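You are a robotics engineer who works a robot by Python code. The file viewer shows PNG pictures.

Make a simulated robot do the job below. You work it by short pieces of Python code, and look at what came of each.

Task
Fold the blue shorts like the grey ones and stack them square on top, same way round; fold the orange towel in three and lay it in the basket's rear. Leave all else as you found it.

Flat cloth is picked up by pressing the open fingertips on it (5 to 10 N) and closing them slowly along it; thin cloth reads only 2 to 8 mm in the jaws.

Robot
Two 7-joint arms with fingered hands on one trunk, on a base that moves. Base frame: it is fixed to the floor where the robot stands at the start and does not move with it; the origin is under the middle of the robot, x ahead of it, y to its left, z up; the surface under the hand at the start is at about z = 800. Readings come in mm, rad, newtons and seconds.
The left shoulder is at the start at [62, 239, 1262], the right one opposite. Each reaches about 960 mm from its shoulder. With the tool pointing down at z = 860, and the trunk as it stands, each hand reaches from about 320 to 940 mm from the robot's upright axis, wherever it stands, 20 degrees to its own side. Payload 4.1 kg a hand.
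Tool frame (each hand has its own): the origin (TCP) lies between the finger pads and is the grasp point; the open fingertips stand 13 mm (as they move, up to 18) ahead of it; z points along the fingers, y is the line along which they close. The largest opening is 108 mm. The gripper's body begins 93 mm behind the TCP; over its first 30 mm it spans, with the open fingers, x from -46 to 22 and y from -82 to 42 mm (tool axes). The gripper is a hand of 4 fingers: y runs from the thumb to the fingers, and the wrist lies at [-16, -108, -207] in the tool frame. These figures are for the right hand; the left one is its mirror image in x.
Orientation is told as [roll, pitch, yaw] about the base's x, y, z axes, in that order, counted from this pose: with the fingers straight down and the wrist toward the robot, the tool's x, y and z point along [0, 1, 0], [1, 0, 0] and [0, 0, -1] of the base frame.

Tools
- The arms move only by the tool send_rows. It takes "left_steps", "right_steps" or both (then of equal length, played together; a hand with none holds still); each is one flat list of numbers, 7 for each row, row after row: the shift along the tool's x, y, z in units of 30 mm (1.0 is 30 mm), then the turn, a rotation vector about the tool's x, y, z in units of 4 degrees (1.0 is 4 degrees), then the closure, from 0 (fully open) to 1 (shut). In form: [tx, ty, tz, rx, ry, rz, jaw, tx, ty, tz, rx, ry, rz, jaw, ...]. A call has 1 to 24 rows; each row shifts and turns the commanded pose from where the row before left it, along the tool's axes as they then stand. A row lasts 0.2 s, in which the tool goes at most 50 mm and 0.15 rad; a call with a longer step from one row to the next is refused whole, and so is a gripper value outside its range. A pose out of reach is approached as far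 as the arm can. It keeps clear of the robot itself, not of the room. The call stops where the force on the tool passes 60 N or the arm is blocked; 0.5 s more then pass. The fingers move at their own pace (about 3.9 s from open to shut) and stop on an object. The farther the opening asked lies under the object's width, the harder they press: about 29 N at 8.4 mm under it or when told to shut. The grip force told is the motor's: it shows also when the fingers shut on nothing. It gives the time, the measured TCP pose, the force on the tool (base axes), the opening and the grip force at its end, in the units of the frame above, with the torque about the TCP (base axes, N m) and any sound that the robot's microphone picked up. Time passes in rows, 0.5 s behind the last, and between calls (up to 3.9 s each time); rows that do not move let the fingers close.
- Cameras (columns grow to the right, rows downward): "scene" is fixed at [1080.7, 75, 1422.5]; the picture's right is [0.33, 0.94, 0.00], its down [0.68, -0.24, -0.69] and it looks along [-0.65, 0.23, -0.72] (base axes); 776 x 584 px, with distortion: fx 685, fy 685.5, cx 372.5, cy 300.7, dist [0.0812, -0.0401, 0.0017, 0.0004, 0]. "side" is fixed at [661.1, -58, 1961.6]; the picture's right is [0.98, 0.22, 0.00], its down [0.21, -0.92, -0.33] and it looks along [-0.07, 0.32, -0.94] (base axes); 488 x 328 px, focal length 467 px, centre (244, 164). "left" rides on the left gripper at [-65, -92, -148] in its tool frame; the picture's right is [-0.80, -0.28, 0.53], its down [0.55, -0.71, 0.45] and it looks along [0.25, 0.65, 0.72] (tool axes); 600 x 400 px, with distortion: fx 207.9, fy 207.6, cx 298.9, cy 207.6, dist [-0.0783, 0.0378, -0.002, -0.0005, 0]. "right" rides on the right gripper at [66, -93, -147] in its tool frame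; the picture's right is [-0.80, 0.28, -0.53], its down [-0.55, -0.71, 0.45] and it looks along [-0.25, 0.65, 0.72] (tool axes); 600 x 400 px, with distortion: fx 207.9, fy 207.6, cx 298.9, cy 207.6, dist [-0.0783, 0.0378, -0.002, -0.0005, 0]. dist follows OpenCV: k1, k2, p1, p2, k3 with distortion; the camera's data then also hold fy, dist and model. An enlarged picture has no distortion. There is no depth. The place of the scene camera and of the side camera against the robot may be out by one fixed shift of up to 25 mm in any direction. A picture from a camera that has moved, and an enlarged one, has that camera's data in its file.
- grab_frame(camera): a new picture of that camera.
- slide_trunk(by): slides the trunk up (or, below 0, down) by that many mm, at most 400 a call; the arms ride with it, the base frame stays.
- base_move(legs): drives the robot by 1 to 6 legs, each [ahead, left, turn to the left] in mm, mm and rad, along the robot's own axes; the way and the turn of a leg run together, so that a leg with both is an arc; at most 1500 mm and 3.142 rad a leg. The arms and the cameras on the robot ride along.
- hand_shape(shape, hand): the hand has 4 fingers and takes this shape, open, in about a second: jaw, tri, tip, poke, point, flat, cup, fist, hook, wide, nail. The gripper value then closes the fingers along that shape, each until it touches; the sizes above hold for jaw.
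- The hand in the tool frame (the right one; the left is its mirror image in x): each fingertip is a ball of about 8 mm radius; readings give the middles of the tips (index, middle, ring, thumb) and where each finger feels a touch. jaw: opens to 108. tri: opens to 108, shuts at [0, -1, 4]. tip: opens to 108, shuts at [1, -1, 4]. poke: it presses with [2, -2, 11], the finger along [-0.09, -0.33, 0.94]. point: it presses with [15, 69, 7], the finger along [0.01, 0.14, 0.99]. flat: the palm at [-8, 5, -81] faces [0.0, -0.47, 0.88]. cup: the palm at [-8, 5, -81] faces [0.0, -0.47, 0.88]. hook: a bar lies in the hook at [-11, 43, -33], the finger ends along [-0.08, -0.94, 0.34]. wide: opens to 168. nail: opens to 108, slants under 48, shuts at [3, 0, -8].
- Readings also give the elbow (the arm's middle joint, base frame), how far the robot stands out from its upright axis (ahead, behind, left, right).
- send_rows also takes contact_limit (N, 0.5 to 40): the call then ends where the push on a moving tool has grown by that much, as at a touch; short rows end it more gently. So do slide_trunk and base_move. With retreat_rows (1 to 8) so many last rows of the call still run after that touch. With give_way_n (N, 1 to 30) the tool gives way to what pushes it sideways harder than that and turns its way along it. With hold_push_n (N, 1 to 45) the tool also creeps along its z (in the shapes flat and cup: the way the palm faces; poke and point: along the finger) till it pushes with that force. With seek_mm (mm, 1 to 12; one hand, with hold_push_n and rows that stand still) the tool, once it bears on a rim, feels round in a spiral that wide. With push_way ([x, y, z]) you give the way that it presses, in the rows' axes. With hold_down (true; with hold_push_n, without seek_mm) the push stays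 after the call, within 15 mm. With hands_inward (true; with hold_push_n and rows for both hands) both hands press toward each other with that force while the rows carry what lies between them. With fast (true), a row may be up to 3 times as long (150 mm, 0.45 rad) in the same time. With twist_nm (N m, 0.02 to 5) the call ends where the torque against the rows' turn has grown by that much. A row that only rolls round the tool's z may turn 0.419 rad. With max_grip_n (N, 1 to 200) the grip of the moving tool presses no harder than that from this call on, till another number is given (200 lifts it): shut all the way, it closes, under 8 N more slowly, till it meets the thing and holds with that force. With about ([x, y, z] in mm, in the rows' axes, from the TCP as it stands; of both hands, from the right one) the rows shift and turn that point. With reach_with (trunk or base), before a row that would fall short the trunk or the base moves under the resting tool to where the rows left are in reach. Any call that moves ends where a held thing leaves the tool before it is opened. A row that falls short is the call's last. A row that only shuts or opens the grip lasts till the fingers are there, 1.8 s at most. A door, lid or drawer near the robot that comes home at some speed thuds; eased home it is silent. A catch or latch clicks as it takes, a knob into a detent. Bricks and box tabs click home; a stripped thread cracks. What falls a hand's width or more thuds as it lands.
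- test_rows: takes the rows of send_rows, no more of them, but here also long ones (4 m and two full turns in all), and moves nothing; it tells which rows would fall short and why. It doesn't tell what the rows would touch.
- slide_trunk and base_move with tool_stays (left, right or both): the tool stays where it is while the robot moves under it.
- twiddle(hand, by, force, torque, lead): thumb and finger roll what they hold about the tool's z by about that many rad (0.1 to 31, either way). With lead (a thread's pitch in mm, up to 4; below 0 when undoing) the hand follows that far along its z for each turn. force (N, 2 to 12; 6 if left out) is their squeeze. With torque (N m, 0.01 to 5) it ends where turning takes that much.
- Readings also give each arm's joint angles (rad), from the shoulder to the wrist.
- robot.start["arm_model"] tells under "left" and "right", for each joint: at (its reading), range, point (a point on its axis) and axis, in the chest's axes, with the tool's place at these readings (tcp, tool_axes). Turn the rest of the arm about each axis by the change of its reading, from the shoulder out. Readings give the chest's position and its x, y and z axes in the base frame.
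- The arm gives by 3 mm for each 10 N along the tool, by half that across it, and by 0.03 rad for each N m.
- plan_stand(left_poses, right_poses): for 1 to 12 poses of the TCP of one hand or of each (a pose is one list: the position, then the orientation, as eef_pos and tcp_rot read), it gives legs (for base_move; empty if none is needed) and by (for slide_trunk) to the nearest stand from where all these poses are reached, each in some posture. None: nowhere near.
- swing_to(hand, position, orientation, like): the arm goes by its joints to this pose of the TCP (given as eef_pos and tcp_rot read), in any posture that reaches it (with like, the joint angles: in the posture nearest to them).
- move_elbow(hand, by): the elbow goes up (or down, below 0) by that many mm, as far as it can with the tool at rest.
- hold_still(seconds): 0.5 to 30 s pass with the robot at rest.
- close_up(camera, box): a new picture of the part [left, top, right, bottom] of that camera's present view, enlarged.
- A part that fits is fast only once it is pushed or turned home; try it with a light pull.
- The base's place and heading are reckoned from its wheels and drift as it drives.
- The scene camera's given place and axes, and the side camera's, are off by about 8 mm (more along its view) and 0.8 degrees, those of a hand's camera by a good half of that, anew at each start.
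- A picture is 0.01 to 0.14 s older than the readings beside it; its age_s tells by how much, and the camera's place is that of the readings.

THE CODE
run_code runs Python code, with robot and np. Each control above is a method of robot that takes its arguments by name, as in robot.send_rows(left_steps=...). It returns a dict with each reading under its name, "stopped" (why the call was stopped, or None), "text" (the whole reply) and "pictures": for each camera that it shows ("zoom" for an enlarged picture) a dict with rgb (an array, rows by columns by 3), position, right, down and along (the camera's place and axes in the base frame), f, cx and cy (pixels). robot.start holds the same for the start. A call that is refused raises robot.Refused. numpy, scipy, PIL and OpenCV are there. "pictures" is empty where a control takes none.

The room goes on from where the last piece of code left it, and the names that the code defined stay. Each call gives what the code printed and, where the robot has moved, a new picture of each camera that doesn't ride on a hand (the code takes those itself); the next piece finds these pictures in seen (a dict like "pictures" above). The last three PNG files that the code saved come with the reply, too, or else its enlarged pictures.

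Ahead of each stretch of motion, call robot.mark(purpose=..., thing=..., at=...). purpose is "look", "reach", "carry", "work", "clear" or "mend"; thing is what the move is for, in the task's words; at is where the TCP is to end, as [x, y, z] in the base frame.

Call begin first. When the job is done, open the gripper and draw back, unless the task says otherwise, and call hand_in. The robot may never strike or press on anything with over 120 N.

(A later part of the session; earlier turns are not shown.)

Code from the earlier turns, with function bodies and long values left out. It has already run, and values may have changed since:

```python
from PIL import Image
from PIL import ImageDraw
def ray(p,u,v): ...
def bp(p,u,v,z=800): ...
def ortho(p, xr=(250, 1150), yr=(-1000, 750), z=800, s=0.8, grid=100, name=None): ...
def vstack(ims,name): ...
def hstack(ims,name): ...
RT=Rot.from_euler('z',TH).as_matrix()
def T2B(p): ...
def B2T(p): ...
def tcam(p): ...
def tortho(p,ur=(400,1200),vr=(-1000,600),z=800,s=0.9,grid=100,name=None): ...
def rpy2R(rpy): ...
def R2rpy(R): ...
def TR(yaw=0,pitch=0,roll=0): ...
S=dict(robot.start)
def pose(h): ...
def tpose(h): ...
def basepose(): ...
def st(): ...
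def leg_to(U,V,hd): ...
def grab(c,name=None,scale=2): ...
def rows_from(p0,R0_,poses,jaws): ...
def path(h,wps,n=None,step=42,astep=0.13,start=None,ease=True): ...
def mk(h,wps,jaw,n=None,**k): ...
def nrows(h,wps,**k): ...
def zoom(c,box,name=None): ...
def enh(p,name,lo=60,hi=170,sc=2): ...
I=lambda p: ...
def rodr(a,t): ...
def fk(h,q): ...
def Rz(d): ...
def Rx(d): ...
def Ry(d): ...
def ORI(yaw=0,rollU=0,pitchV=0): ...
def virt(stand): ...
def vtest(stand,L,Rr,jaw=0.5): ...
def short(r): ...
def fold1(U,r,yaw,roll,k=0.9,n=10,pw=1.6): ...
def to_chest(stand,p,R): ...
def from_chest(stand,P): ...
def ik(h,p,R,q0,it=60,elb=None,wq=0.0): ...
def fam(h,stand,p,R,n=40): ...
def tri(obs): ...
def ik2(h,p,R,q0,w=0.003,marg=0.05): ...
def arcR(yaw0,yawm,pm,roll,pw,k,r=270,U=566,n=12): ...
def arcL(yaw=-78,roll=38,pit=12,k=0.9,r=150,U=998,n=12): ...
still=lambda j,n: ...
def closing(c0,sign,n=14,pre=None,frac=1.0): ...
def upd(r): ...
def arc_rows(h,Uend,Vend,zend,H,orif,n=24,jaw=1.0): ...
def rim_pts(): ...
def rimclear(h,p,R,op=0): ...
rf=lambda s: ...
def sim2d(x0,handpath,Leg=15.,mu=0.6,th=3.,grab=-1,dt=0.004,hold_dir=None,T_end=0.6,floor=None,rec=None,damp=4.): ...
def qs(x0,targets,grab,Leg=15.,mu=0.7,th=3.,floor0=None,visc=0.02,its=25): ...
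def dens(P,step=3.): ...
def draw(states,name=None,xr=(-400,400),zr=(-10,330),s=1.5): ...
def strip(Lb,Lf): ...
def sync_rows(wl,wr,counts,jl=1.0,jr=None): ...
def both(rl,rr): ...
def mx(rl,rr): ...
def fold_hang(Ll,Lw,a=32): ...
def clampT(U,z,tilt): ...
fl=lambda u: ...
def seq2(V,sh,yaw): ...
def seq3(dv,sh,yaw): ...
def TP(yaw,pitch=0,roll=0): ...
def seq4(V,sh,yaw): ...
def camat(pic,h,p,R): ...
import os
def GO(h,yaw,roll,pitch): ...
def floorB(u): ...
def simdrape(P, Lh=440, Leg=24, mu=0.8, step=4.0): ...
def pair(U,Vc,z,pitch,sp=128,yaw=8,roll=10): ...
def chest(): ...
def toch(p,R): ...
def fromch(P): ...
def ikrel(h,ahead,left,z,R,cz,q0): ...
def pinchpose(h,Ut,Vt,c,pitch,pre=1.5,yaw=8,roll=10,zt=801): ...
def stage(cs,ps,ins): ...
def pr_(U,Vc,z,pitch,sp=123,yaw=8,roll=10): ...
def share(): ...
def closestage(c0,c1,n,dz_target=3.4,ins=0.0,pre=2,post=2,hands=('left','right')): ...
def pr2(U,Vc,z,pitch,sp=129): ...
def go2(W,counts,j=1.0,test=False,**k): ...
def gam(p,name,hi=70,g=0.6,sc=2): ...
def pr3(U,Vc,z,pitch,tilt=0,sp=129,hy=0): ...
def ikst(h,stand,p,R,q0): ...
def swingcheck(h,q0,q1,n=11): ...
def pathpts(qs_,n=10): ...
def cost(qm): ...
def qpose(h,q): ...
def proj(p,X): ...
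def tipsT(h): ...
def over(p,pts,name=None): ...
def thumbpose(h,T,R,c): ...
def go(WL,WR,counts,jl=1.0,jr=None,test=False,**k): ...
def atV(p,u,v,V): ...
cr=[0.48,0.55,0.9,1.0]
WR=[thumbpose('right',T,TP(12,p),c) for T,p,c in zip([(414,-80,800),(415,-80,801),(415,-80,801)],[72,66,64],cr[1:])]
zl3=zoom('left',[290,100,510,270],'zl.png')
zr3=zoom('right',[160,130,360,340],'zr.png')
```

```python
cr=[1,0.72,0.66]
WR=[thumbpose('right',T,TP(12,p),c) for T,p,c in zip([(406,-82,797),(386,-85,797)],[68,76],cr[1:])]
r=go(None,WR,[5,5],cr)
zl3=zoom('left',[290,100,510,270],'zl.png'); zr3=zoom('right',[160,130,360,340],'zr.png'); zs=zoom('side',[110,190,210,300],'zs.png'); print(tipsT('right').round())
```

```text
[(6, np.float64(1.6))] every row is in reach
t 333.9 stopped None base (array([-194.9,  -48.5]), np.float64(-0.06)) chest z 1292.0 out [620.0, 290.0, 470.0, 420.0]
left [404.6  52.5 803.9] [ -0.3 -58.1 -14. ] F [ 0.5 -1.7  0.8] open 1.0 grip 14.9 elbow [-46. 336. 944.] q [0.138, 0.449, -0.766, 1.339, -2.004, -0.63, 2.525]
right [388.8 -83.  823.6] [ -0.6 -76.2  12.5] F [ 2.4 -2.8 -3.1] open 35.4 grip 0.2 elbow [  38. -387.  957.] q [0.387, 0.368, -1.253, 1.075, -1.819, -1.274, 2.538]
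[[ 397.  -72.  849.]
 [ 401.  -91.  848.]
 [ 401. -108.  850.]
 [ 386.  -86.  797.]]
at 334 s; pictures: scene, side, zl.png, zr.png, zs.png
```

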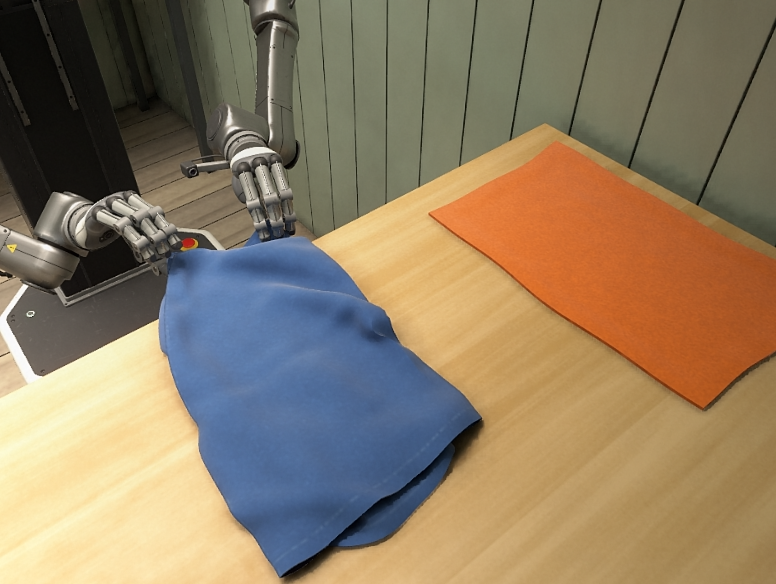

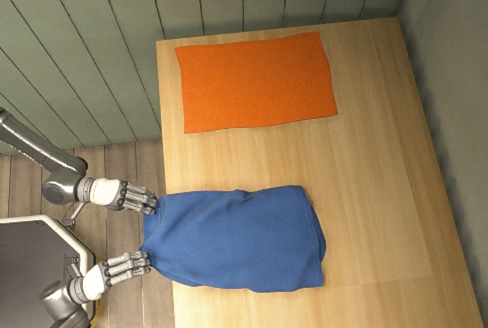

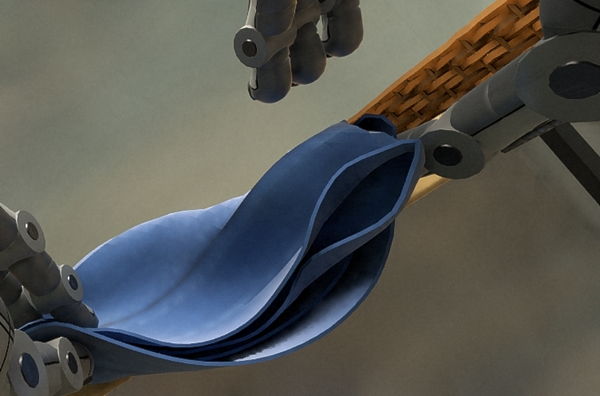

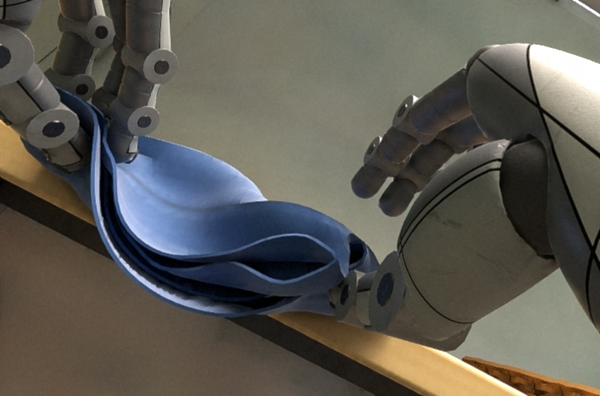

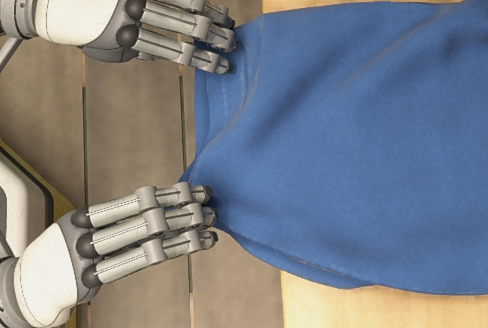

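```python
print('upper corner',tri([(zl3,420,142),(zr3,338,266)]), [atV(zl3,420,142,V).tolist() for V in (-60,-70,-80)])
print('under corner',tri([(zl3,392,126),(zr3,362,245)]), [atV(zl3,392,126,V).tolist() for V in (-80,-90,-100)])
print('under edge',tri([(zl3,393,232),(zr3,300,297)]))
for uv in [(178,182),(196,100),(196,140),(195,60)]: print(B2T(bp(zs,*uv,795)).round())
z5=zoom('left',[390,130,480,220],'zl.png'); z6=zoom('right',[230,220,330,300],'zr.png'); z7=zoom('scene',[140,225,240,325],'z1.png')
```

```text
upper corner (array([363.9, -74.4, 794.9]), [3.8, 3.8]) [[342.0, -60.0, 799.0], [356.0, -70.0, 799.0], [369.0, -80.0, 798.0]]
under corner (array([375.9, -80.6, 806.4]), [0.9, 0.9]) [[374.0, -80.0, 807.0], [388.0, -90.0, 808.0], [402.0, -100.0, 808.0]]
under edge (array([388.6, -67.4, 776.6]), [0.1, 0.1])
[364. -61. 795.]
[382.   6. 795.]
[380. -28. 795.]
[382.  41. 795.]
at 334 s; pictures: zl.png, zr.png, z1.png
```

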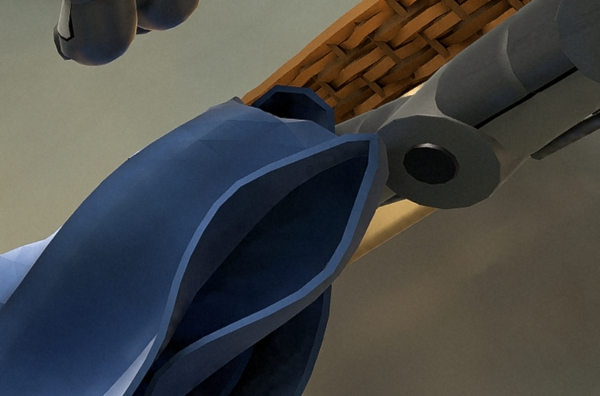

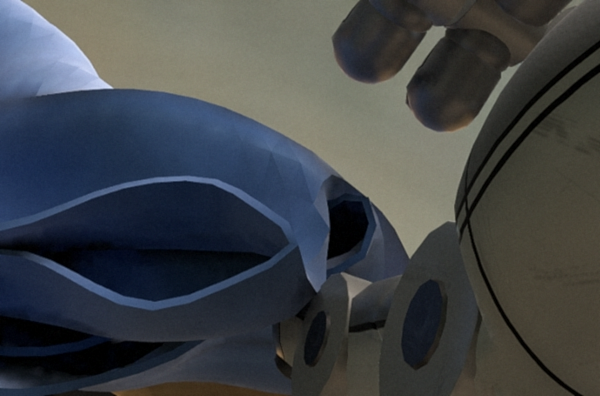

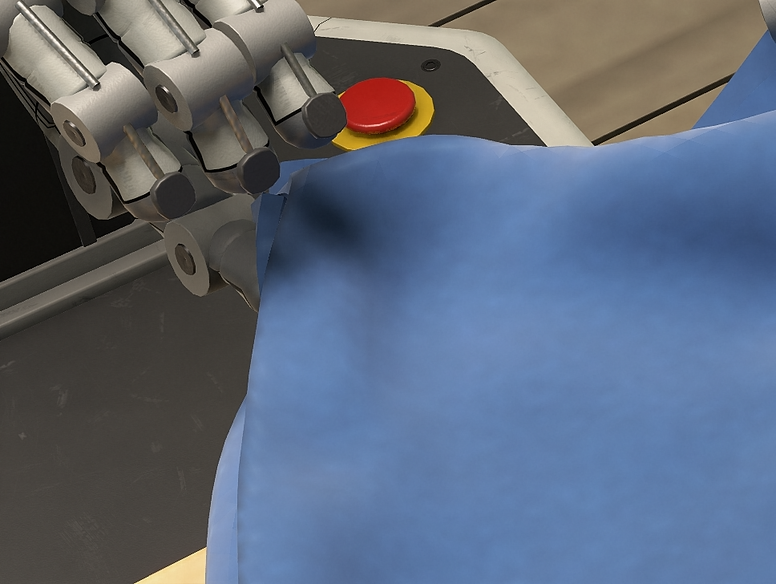

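```python
cr=[0.66,0.4,0.12,0.0,0.0]
WR=[thumbpose('right',T,TP(12,p),c) for T,p,c in zip([(368,-85,765),(366,-74,722),(390,-66,715),(421,-64,720)],[76,74,74,74],cr[1:])]
r=go(None,WR,[5,5,3,3],cr)
zl3=zoom('left',[330,120,530,320]); zr3=zoom('right',[120,80,360,340]); hstack([I(zl3),I(zr3)],'h0.png')
cr=[0,0.15,0.45]
WR=[thumbpose('right',T,TP(12,p),c) for T,p,c in zip([(417,-67,757),(399,-80,791)],[74,74],cr[1:])]
r=go(None,WR,[4,6],cr)
zl3=zoom('left',[290,100,510,270],'zl.png'); zr3=zoom('right',[160,130,360,340],'zr.png'); print(tipsT('right').round())
```

```text
[(11, np.float64(0.4))] every row is in reach
t 337.6 stopped None base (array([-194.9,  -48.5]), np.float64(-0.06)) chest z 1291.9 out [660.0, 290.0, 470.0, 340.0]
left [404.7  52.6 803.7] [ -0.3 -58.1 -13.9] F [ 0.6 -1.8  0.7] open 0.3 grip 15.4 elbow [-46. 336. 944.] q [0.138, 0.449, -0.766, 1.339, -2.004, -0.63, 2.525]
right [433.8 -53.5 779.9] [  0.4 -74.2  11.6] F [ 0.9 -1.6 -3.6] open 105.6 grip 0.0 elbow [  66. -315.  957.] q [0.475, 0.19, -1.255, 0.707, -1.831, -1.272, 2.714]
[(9, np.float64(0.1))] every row is in reach
t 340.2 stopped None base (array([-194.9,  -48.5]), np.float64(-0.06)) chest z 1292.0 out [630.0, 290.0, 470.0, 420.0]
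left [404.6  52.5 803.9] [ -0.3 -58.1 -14. ] F [ 0.5 -1.7  0.8] open 0.0 grip 14.9 elbow [-46. 336. 944.] q [0.138, 0.449, -0.766, 1.339, -2.004, -0.63, 2.525]
right [406.4 -75.7 828.4] [ -0.9 -73.6  12.9] F [ 0.3 -1.5 -2.6] open 62.1 grip 0.1 elbow [  46. -385.  960.] q [0.408, 0.365, -1.234, 1.093, -1.78, -1.204, 2.505]
[[ 420.  -63.  865.]
 [ 423.  -82.  864.]
 [ 422. -101.  865.]
 [ 399.  -82.  790.]]
at 340 s; pictures: scene, side, h0.png, zl.png, zr.png
```

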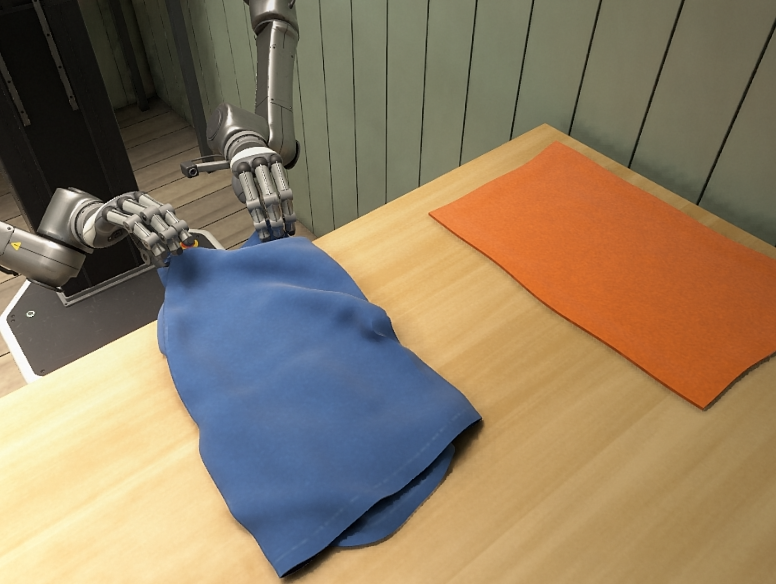

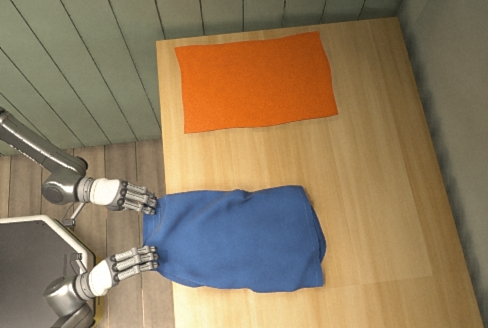

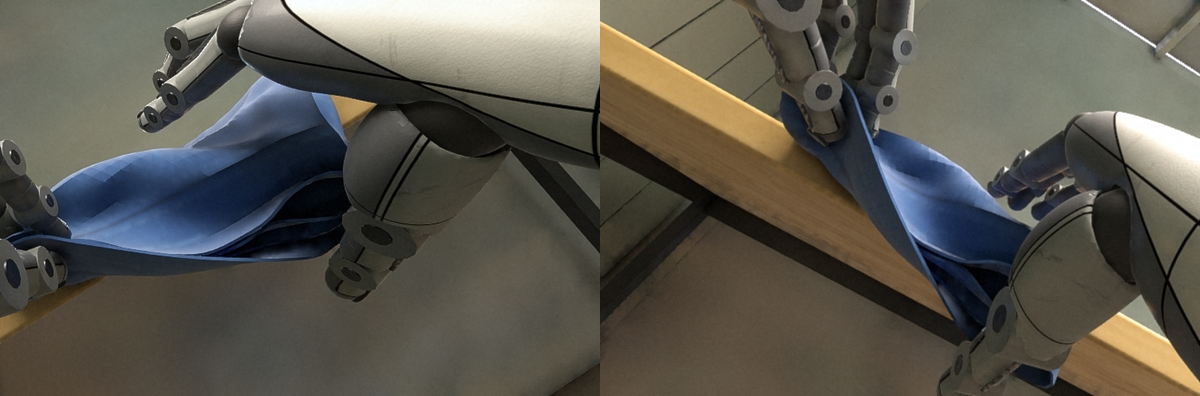

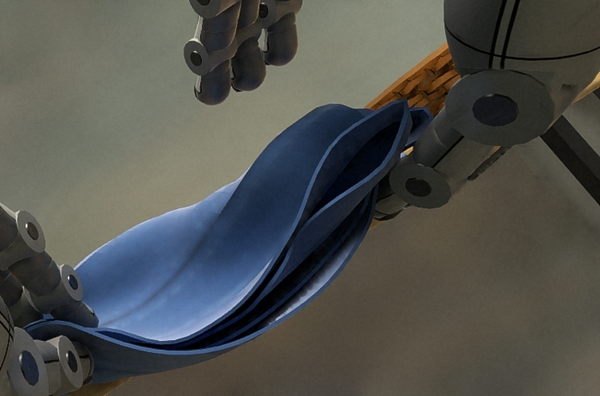

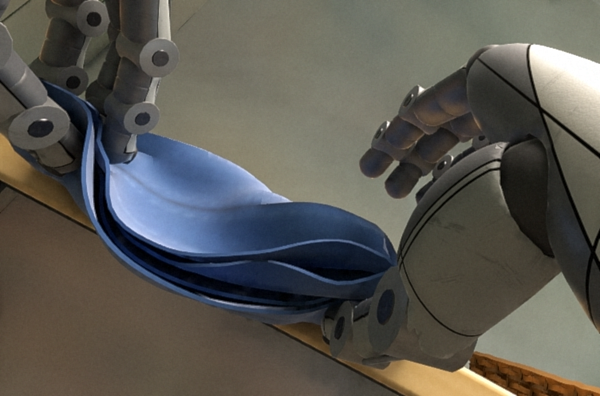

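```python
cr=[0.45,0.9,1.0]
WR=[thumbpose('right',T,TP(12,p),c) for T,p,c in zip([(399,-82,797),(399,-82,798)],[80,78],cr[1:])]
r=go(None,WR,[9,4],cr,max_grip_n=18)
zl3=zoom('left',[290,100,510,270],'zl.png'); zr3=zoom('right',[160,130,360,340],'zr.png'); print(tipsT('right').round(),tipsT('left').round())
```

```text
[(3, np.float64(0.7))] every row is in reach
t 343.3 stopped None base (array([-194.9,  -48.5]), np.float64(-0.06)) chest z 1292.0 out [620.0, 290.0, 470.0, 390.0]
left [404.7  52.5 803.8] [ -0.3 -58.1 -14. ] F [ 0.5 -1.7  0.7] open 0.0 grip 14.8 elbow [-46. 336. 944.] q [0.138, 0.449, -0.766, 1.339, -2.004, -0.63, 2.525]
right [398.1 -82.5 806.7] [  0.2 -78.2  11.5] F [ 2.2 -1.9 -3.2] open 4.4 grip 17.6 elbow [  45. -364.  954.] q [0.408, 0.309, -1.255, 0.92, -1.859, -1.332, 2.634]
[[ 402.  -73.  813.]
 [ 406.  -91.  814.]
 [ 405. -108.  811.]
 [ 398.  -81.  798.]] [[411.  41. 808.]
 [415.  59. 808.]
 [411.  78. 804.]
 [403.  52. 796.]]
at 343 s; pictures: scene, side, zl.png, zr.png
```

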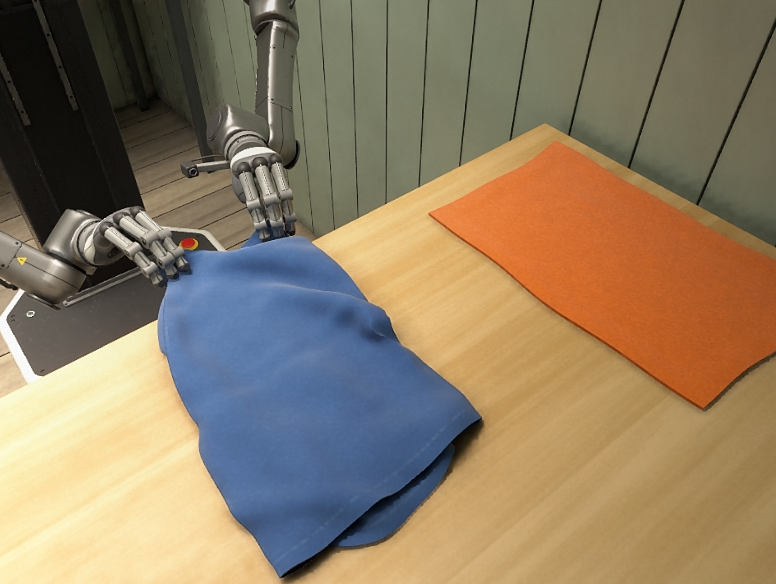

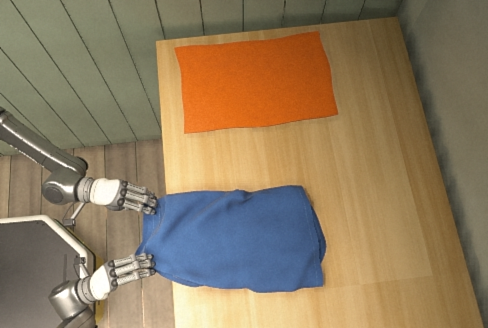

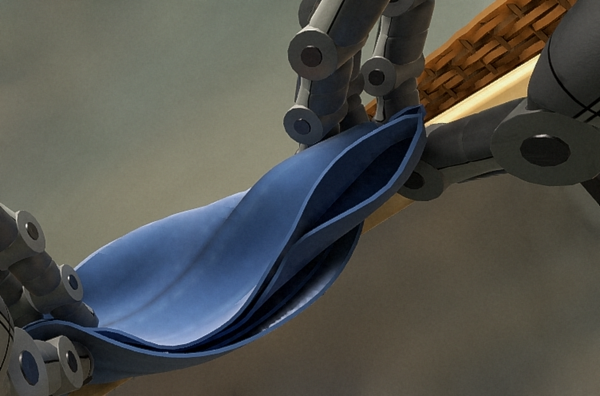

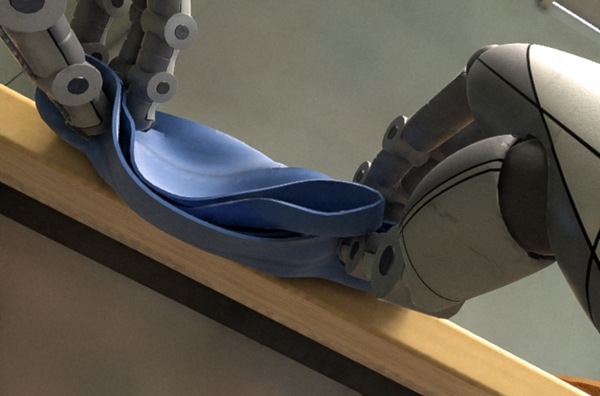

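```python
def pr4(U,Vc,z,pitch,tilt=0,sp=139,hy=0):
    M=Rz(hy)@Ry(-pitch)@Rx(tilt); d=M@np.array([0,sp/2,0]); c=np.array([U,Vc,z],float); A=RT@M@RT.T
    return (c+d,A@GO('left',4,11,0)),(c-d,A@GO('right',4,11,0))
robot.mark(purpose='mend',thing='blue shorts',at=T2B([560,-85,1300]).tolist())
r=go2([pr4(404,-16,860,58),pr4(450,-16,1020,36),pr4(500,-16,1130,25)],[4,6,4])
ps=grab('scene','s.png'); pl=grab('left'); pr=grab('right'); hstack([I(pl),I(pr)],'h.png')
```

```text
[(31, np.float64(3.7)), (31, np.float64(4.9))] every row is in reach
t 346.6 stopped None base (array([-194.9,  -48.5]), np.float64(-0.06)) chest z 1291.3 out [730.0, 290.0, 460.0, 450.0]
left [ 501.3   53.3 1130.1] [ -9.2 -25.6  -4.5] F [-0.2  0.1 -1.5] open 0.0 grip 15.4 elbow [ 157.  335. 1062.] q [0.717, 0.529, -0.602, 2.086, 0.183, -1.396, 0.955]
right [ 500.6  -85.6 1129.4] [  9.2 -25.6   4.6] F [-0.2 -1.1 -1.8] open 1.0 grip 17.8 elbow [ 196. -426. 1111.] q [0.885, 0.569, -0.857, 2.037, 0.162, -1.396, 1.215]
at 347 s; pictures: scene, side, s.png, h.png
```

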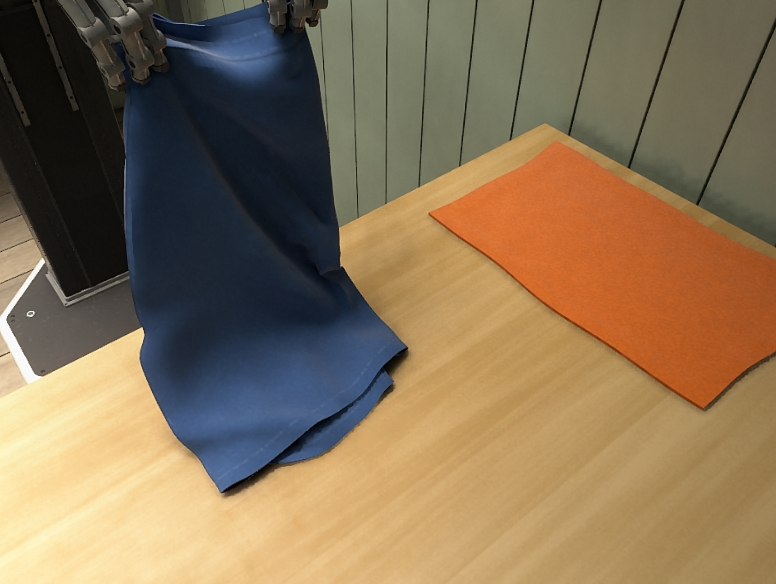

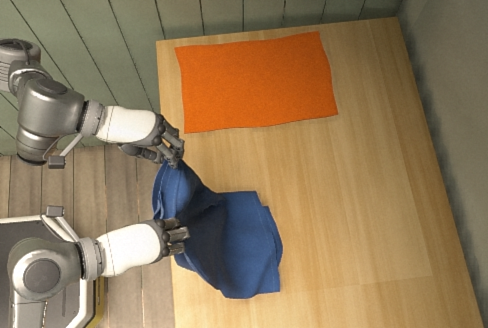

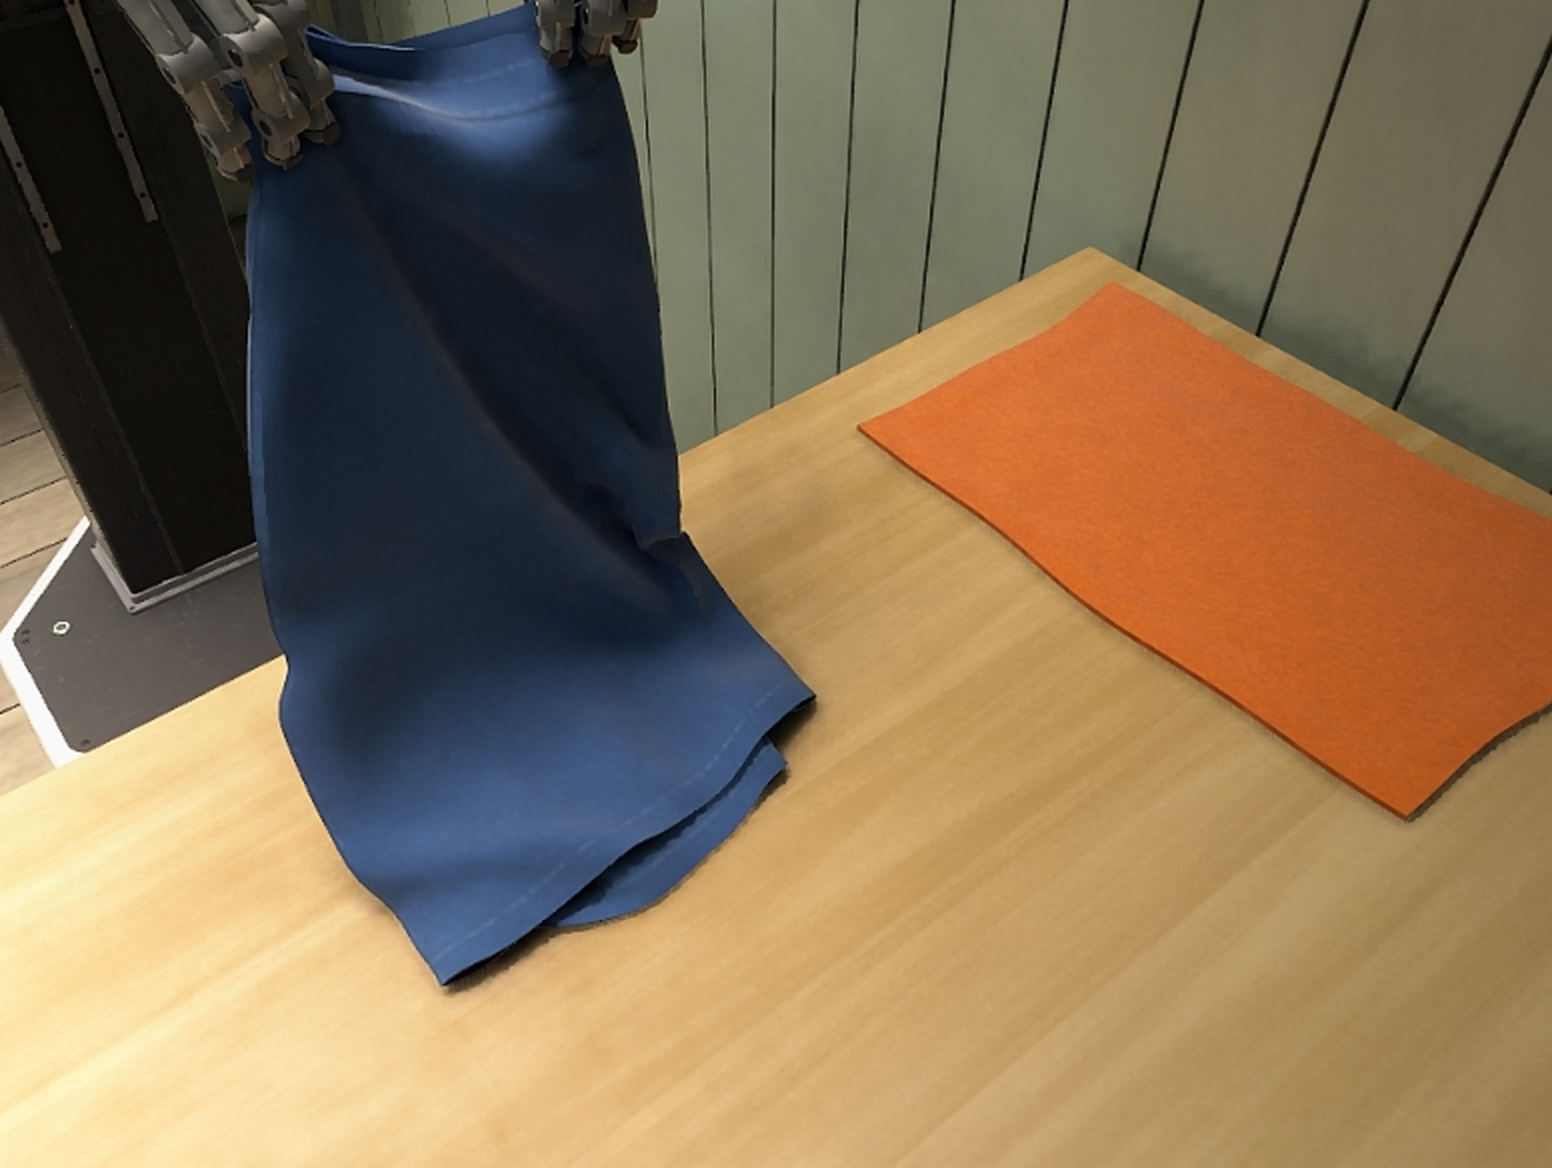

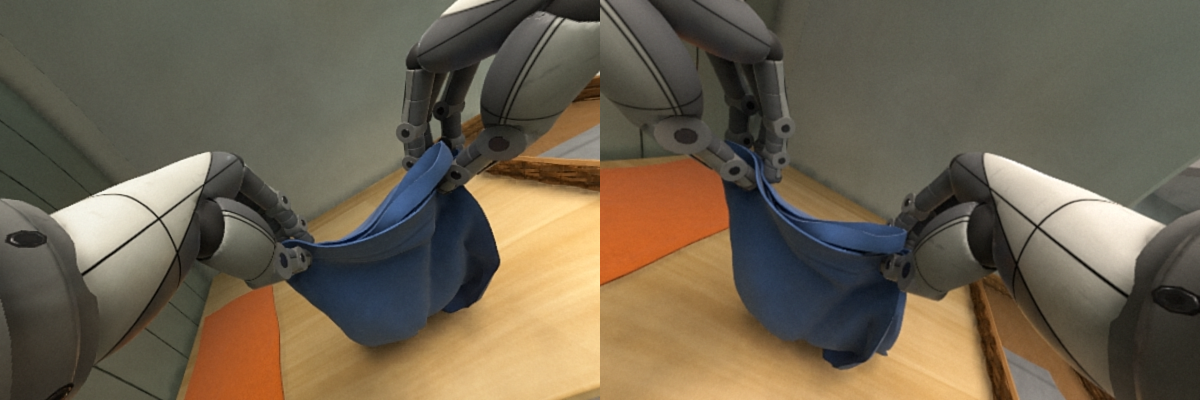

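```python
zl3=zoom('left',[380,120,500,220]); zr3=zoom('right',[230,200,340,300]); hstack([I(zl3),I(zr3)],'h.png')
z1=zoom('scene',[70,0,230,120]); gam(z1,'z1.png',hi=120,sc=1); print(S['right_fingertips'],S['left_fingertips'])
```

```text
[[10.6, 7.2, 3.4], [-9.0, 8.1, 3.9], [-27.1, 1.1, 1.4], [0.7, -9.1, 2.9]] [[-10.2, 7.9, 4.0], [9.2, 8.1, 5.0], [26.7, 0.4, 0.0], [-1.1, -6.9, 3.0]]
at 347 s; pictures: h.png, z1.png
```

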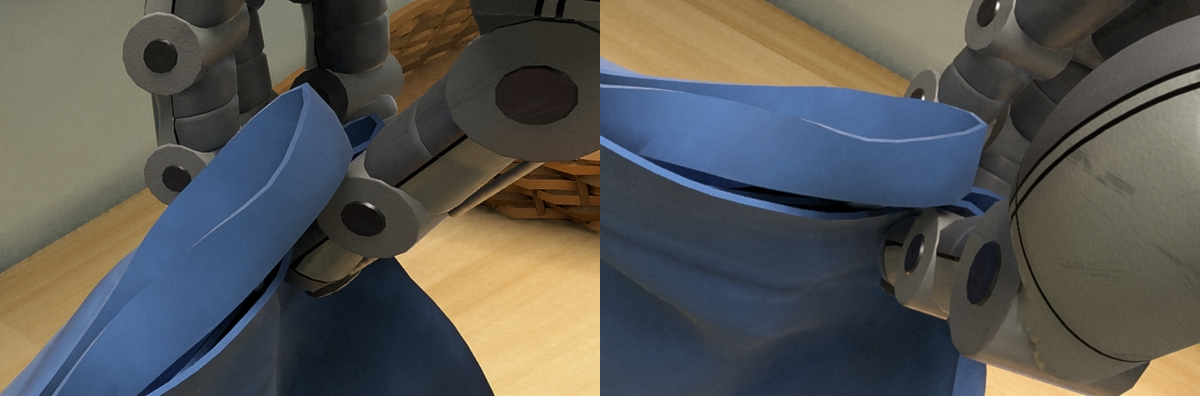

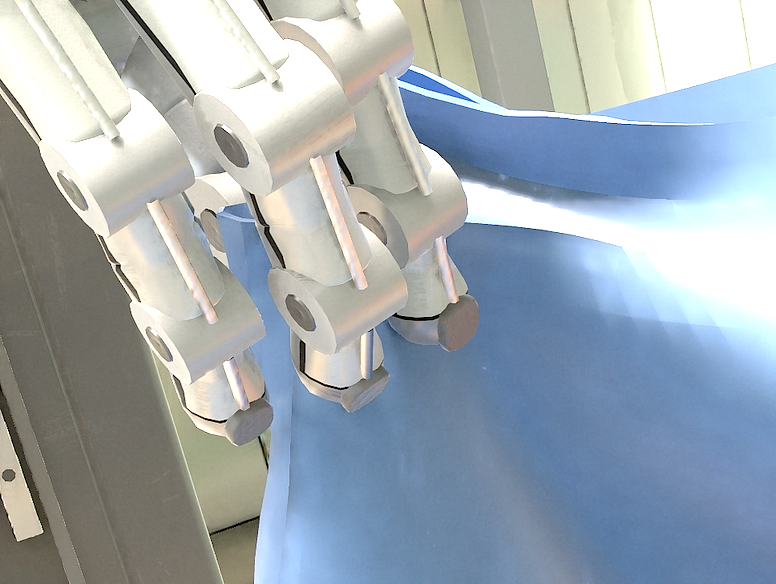

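```python
r=upd(robot.slide_trunk(by=70))
r=go2([pr4(555,-16,1310,20,3)],[6])
r=upd(robot.hold_still(seconds=0.5))
ps=grab('scene','s.png'); pl=grab('left','l.png'); pr=grab('right')
a=tortho(pl,(400,750),(-280,170),850,1.4,50); b=tortho(pr,(400,750),(-280,170),850,1.4,50)
hstack([a if isinstance(a,Image.Image) else Image.fromarray(a), b if isinstance(b,Image.Image) else Image.fromarray(b)],'o.png')
```

```text
[(21, np.float64(1.0)), (20, np.float64(1.0))] every row is in reach
t 350.9 stopped None base (array([-194.9,  -48.5]), np.float64(-0.06)) chest z 1361.7 out [790.0, 290.0, 430.0, 430.0]
left [ 553.5   54.1 1315. ] [ -6.5 -20.3  -4.4] F [-0.4  0.9 -1.1] open 0.0 grip 15.1 elbow [ 233.  305. 1236.] q [1.044, 0.531, -0.515, 1.887, 0.452, -1.581, 0.881]
right [ 556.6  -84.9 1306.9] [ 12.6 -20.8   4. ] F [-0.6 -1.7 -1.9] open 1.0 grip 18.2 elbow [ 243. -402. 1264.] q [1.126, 0.565, -0.707, 1.854, 0.497, -1.433, 1.117]
at 354 s; pictures: scene, side, s.png, l.png
```

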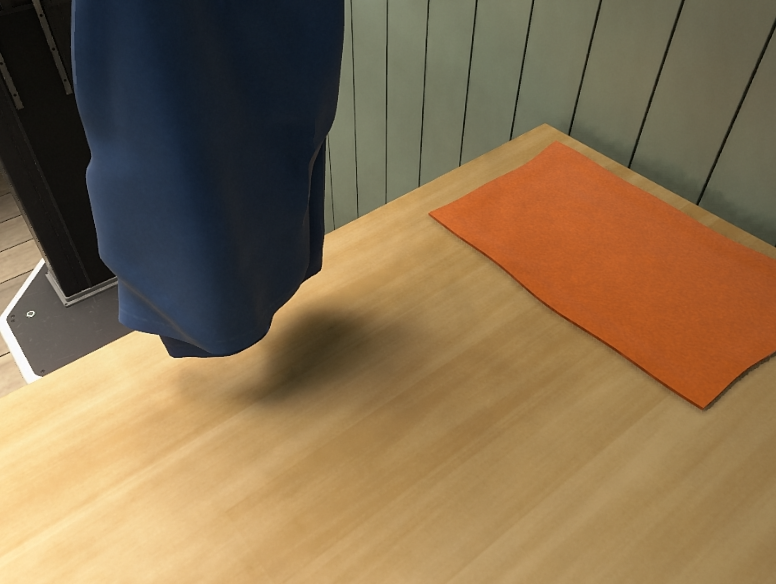

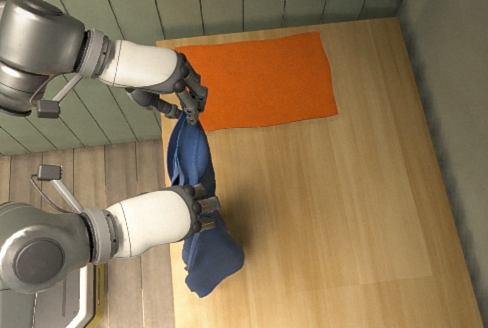

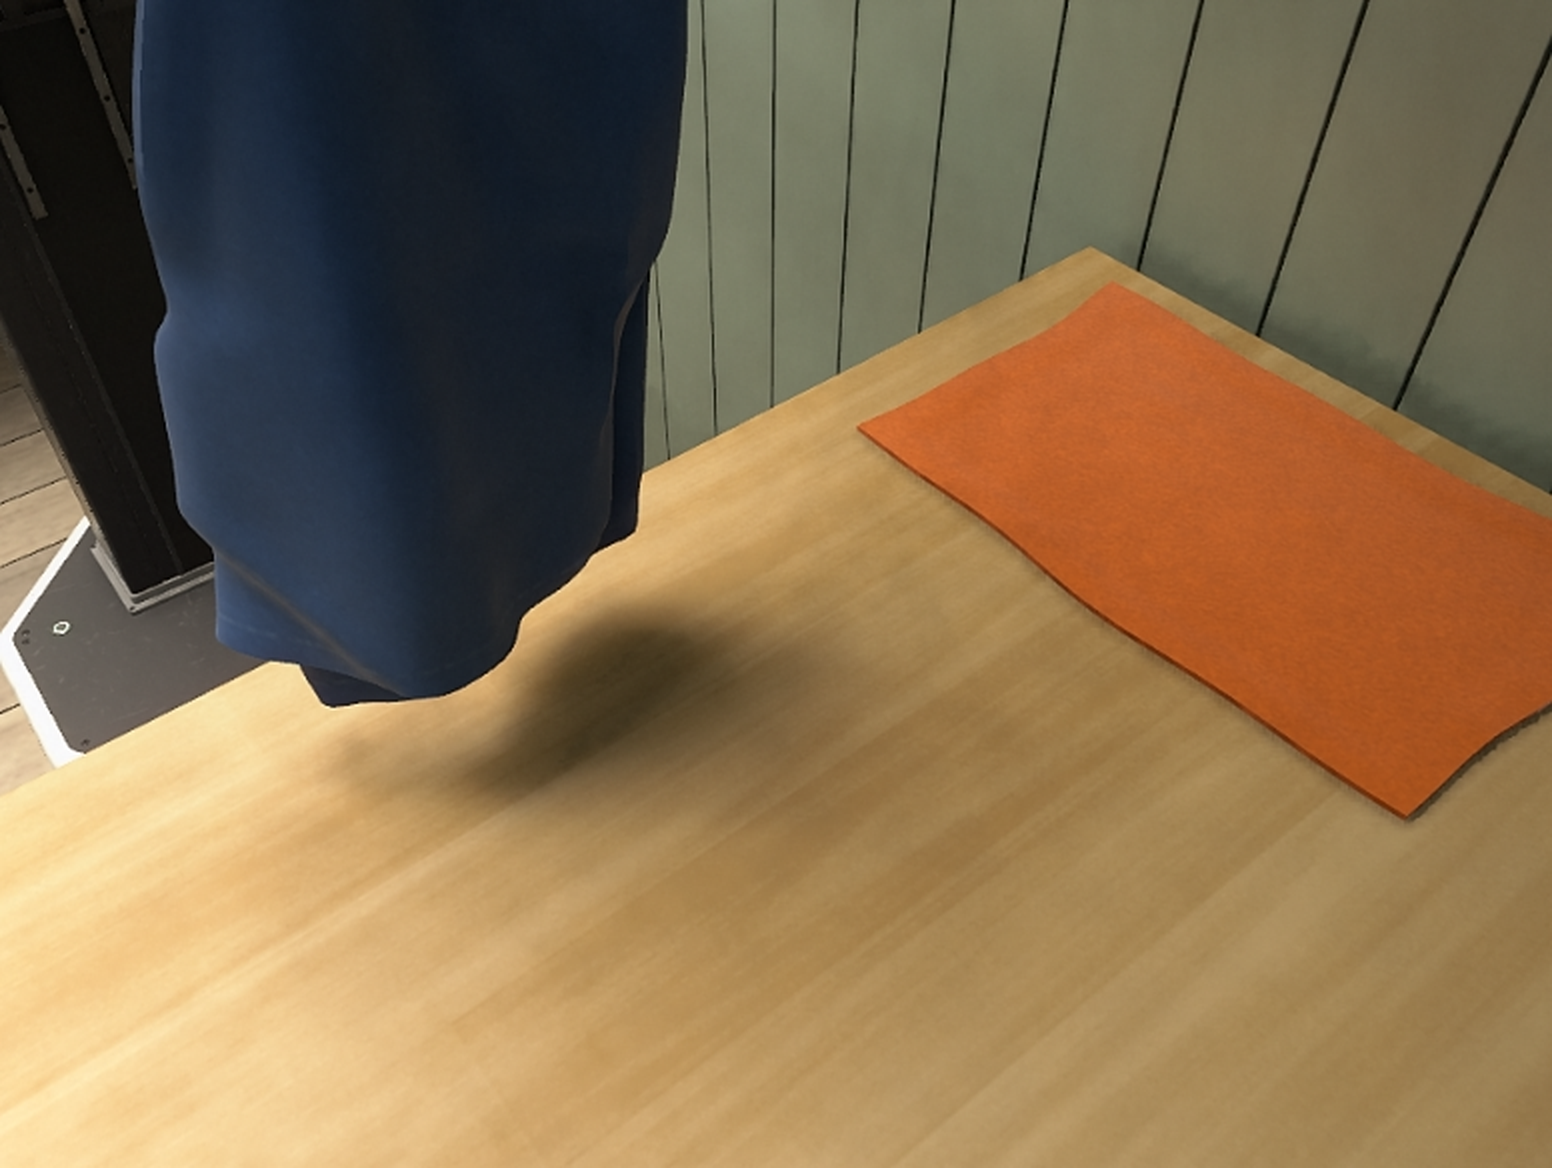

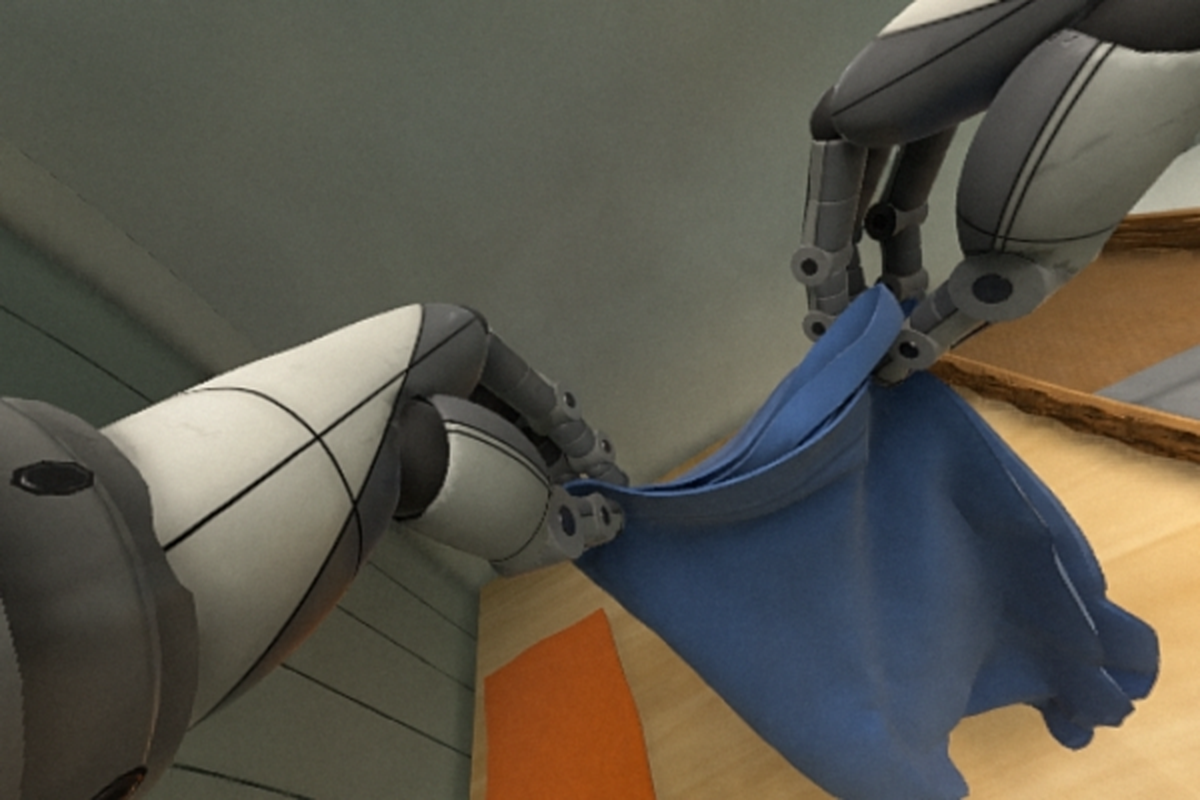

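```python
a=tortho(pl,(400,750),(-280,170),855,1.4,50); b=tortho(pr,(400,750),(-280,170),855,1.4,50)
hstack([a if isinstance(a,Image.Image) else Image.fromarray(a), b if isinstance(b,Image.Image) else Image.fromarray(b)],'o2.png')
zs=zoom('side',[150,200,290,310],'zs.png'); zr=zoom('right',[100,260,380,400],'zr.png')
```

```text
at 357 s; pictures: zs.png, zr.png
```

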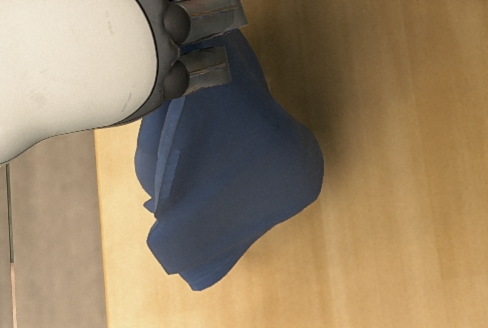

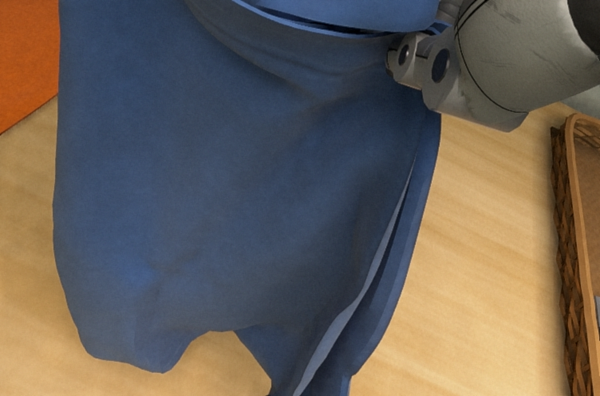

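```python
print(os.getcwd(), type(a), Image.open('o2.png').size)
im=Image.open('o2.png').convert('RGB'); im.save('view1.png')
for uv in [(200,290),(150,240),(145,205),(322,185),(270,95)]: print(B2T(bp(zs,*uv,860)).round())
for uv in [(120,322),(165,352),(235,348),(262,320),(300,280),(320,268)]: print(B2T(bp(ps,*uv,860)).round())
```

```text
/workdir/runs/start0 <class 'PIL.Image.Image'> (978, 2)
[ 525. -195.  860.]
[ 490. -154.  860.]
[ 488. -127.  860.]
[ 627. -127.  860.]
[594. -52. 860.]
[ 476. -185.  860.]
[ 545. -167.  860.]
[ 586. -107.  860.]
[570. -63. 860.]
[544.   6. 860.]
[541.  36. 860.]
at 357 s; pictures: none, as the robot has not moved
```

```python
def proj(p,X):
    d=np.asarray(X,float)-np.array(p['position']); z=d@np.array(p['along']); zz_=np.where(z>1,z,1)
    x=d@np.array(p['right'])/zz_; y=d@np.array(p['down'])/zz_
    k1,k2,p1,p2,k3=p['dist'] if 'dist' in p else (0,0,0,0,0)
    r2=x*x+y*y; f=1+k1*r2+k2*r2**2+k3*r2**3
    xd=x*f+2*p1*x*y+p2*(r2+2*x*x); yd=y*f+p1*(r2+2*y*y)+2*p2*x*y
    uv=np.stack([xd*p['f']+p['cx'],yd*p.get('fy',p['f'])+p['cy']],-1)
    return np.where(((z>1)&(r2<4.5))[...,None],uv,-1e4)
def over(p,pts,name=None):
    im=I(p).copy(); d=ImageDraw.Draw(im)
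    for X in pts:
        u,v=proj(p,T2B(X)); d.ellipse([u-3,v-3,u+3,v+3],outline='red')
    if name: im.save(name)
    return im
def orth(ps_,ur,vr,z,s,grid,name='o.png'): hstack([tortho(p,ur,vr,z,s,grid) for p in ps_],name)
pd=grab('side')
orth([pl,pr,pd],(400,750),(-280,120),855,1.25,50)
```

```text
at 357 s; pictures: o.png
```

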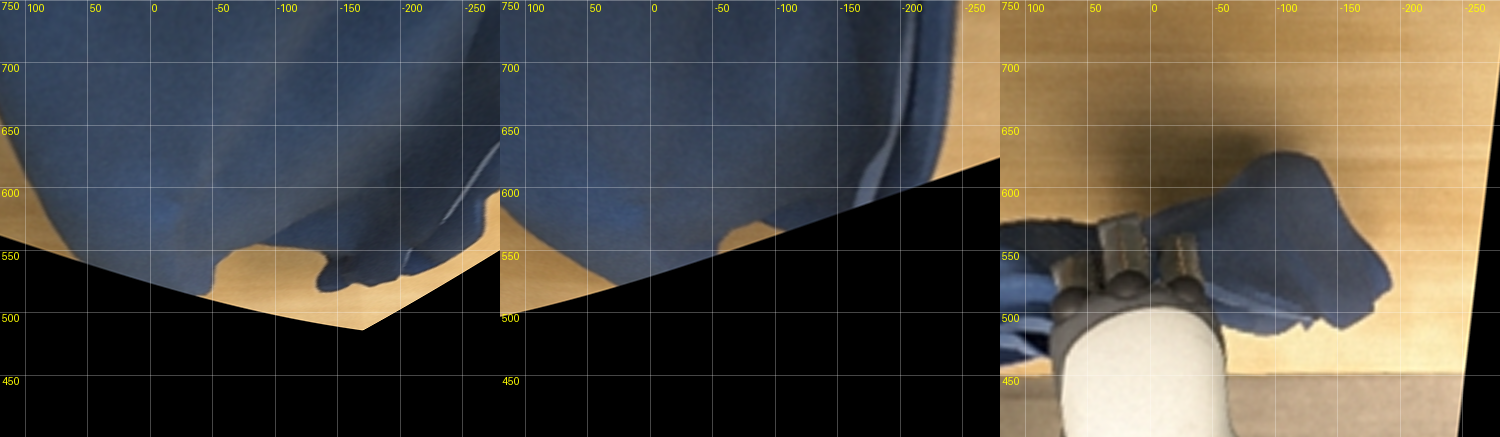

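```python
for a_ in [(165,352),(108,320),(92,262),(205,348)]:
    print(a_,[(b_,tri([(ps,*a_),(zs,*b_)])) for b_ in [(200,290),(150,240),(145,205),(165,273)]])
z1=zoom('scene',[70,200,350,380],'z1.png'); gam(z1,'z1.png',hi=140,sc=1)
zl=zoom('left',[440,270,600,400],'zl.png'); gam(zl,'zl.png',hi=140,sc=1)
```

```text
(165, 352) [((200, 290), (array([ 526.4, -178.4,  841.2]), [15.7, 15.7])), ((150, 240), (array([ 482.5, -149.1,  789.5]), [2.9, 2.9])), ((145, 205), (array([ 479. , -134.1,  785.9]), [16.9, 16.9])), ((165, 273), (array([ 496. , -165.3,  806. ]), [9.9, 9.9]))]
(108, 320) [((200, 290), (array([ 529.5, -201.9,  922.6]), [2.3, 2.3])), ((150, 240), (array([ 492. , -177.6,  887.3]), [20.7, 20.7])), ((145, 205), (array([ 490.7, -164.6,  888.3]), [33.7, 33.7])), ((165, 273), (array([ 502.5, -191.4,  896.5]), [8.6, 8.6]))]
(92, 262) [((200, 290), (array([ 535.8, -202. , 1001.3]), [3.1, 3.1])), ((150, 240), (array([ 500.9, -179.4,  972.7]), [13.5, 13.5])), ((145, 205), (array([ 498.9, -167.3,  972.5]), [25.4, 25.4])), ((165, 273), (array([ 511. , -192.3,  980.7]), [2.4, 2.4]))]
(205, 348) [((200, 290), (array([ 531.8, -158.1,  828.4]), [36.0, 36.0])), ((150, 240), (array([ 484.4, -125.1,  767. ]), [19.1, 19.1])), ((145, 205), (array([ 478.2, -108.4,  757.1]), [5.0, 5.0])), ((165, 273), (array([ 500.4, -143.2,  789.7]), [31.4, 31.4]))]
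at 357 s; pictures: z1.png, zl.png
```

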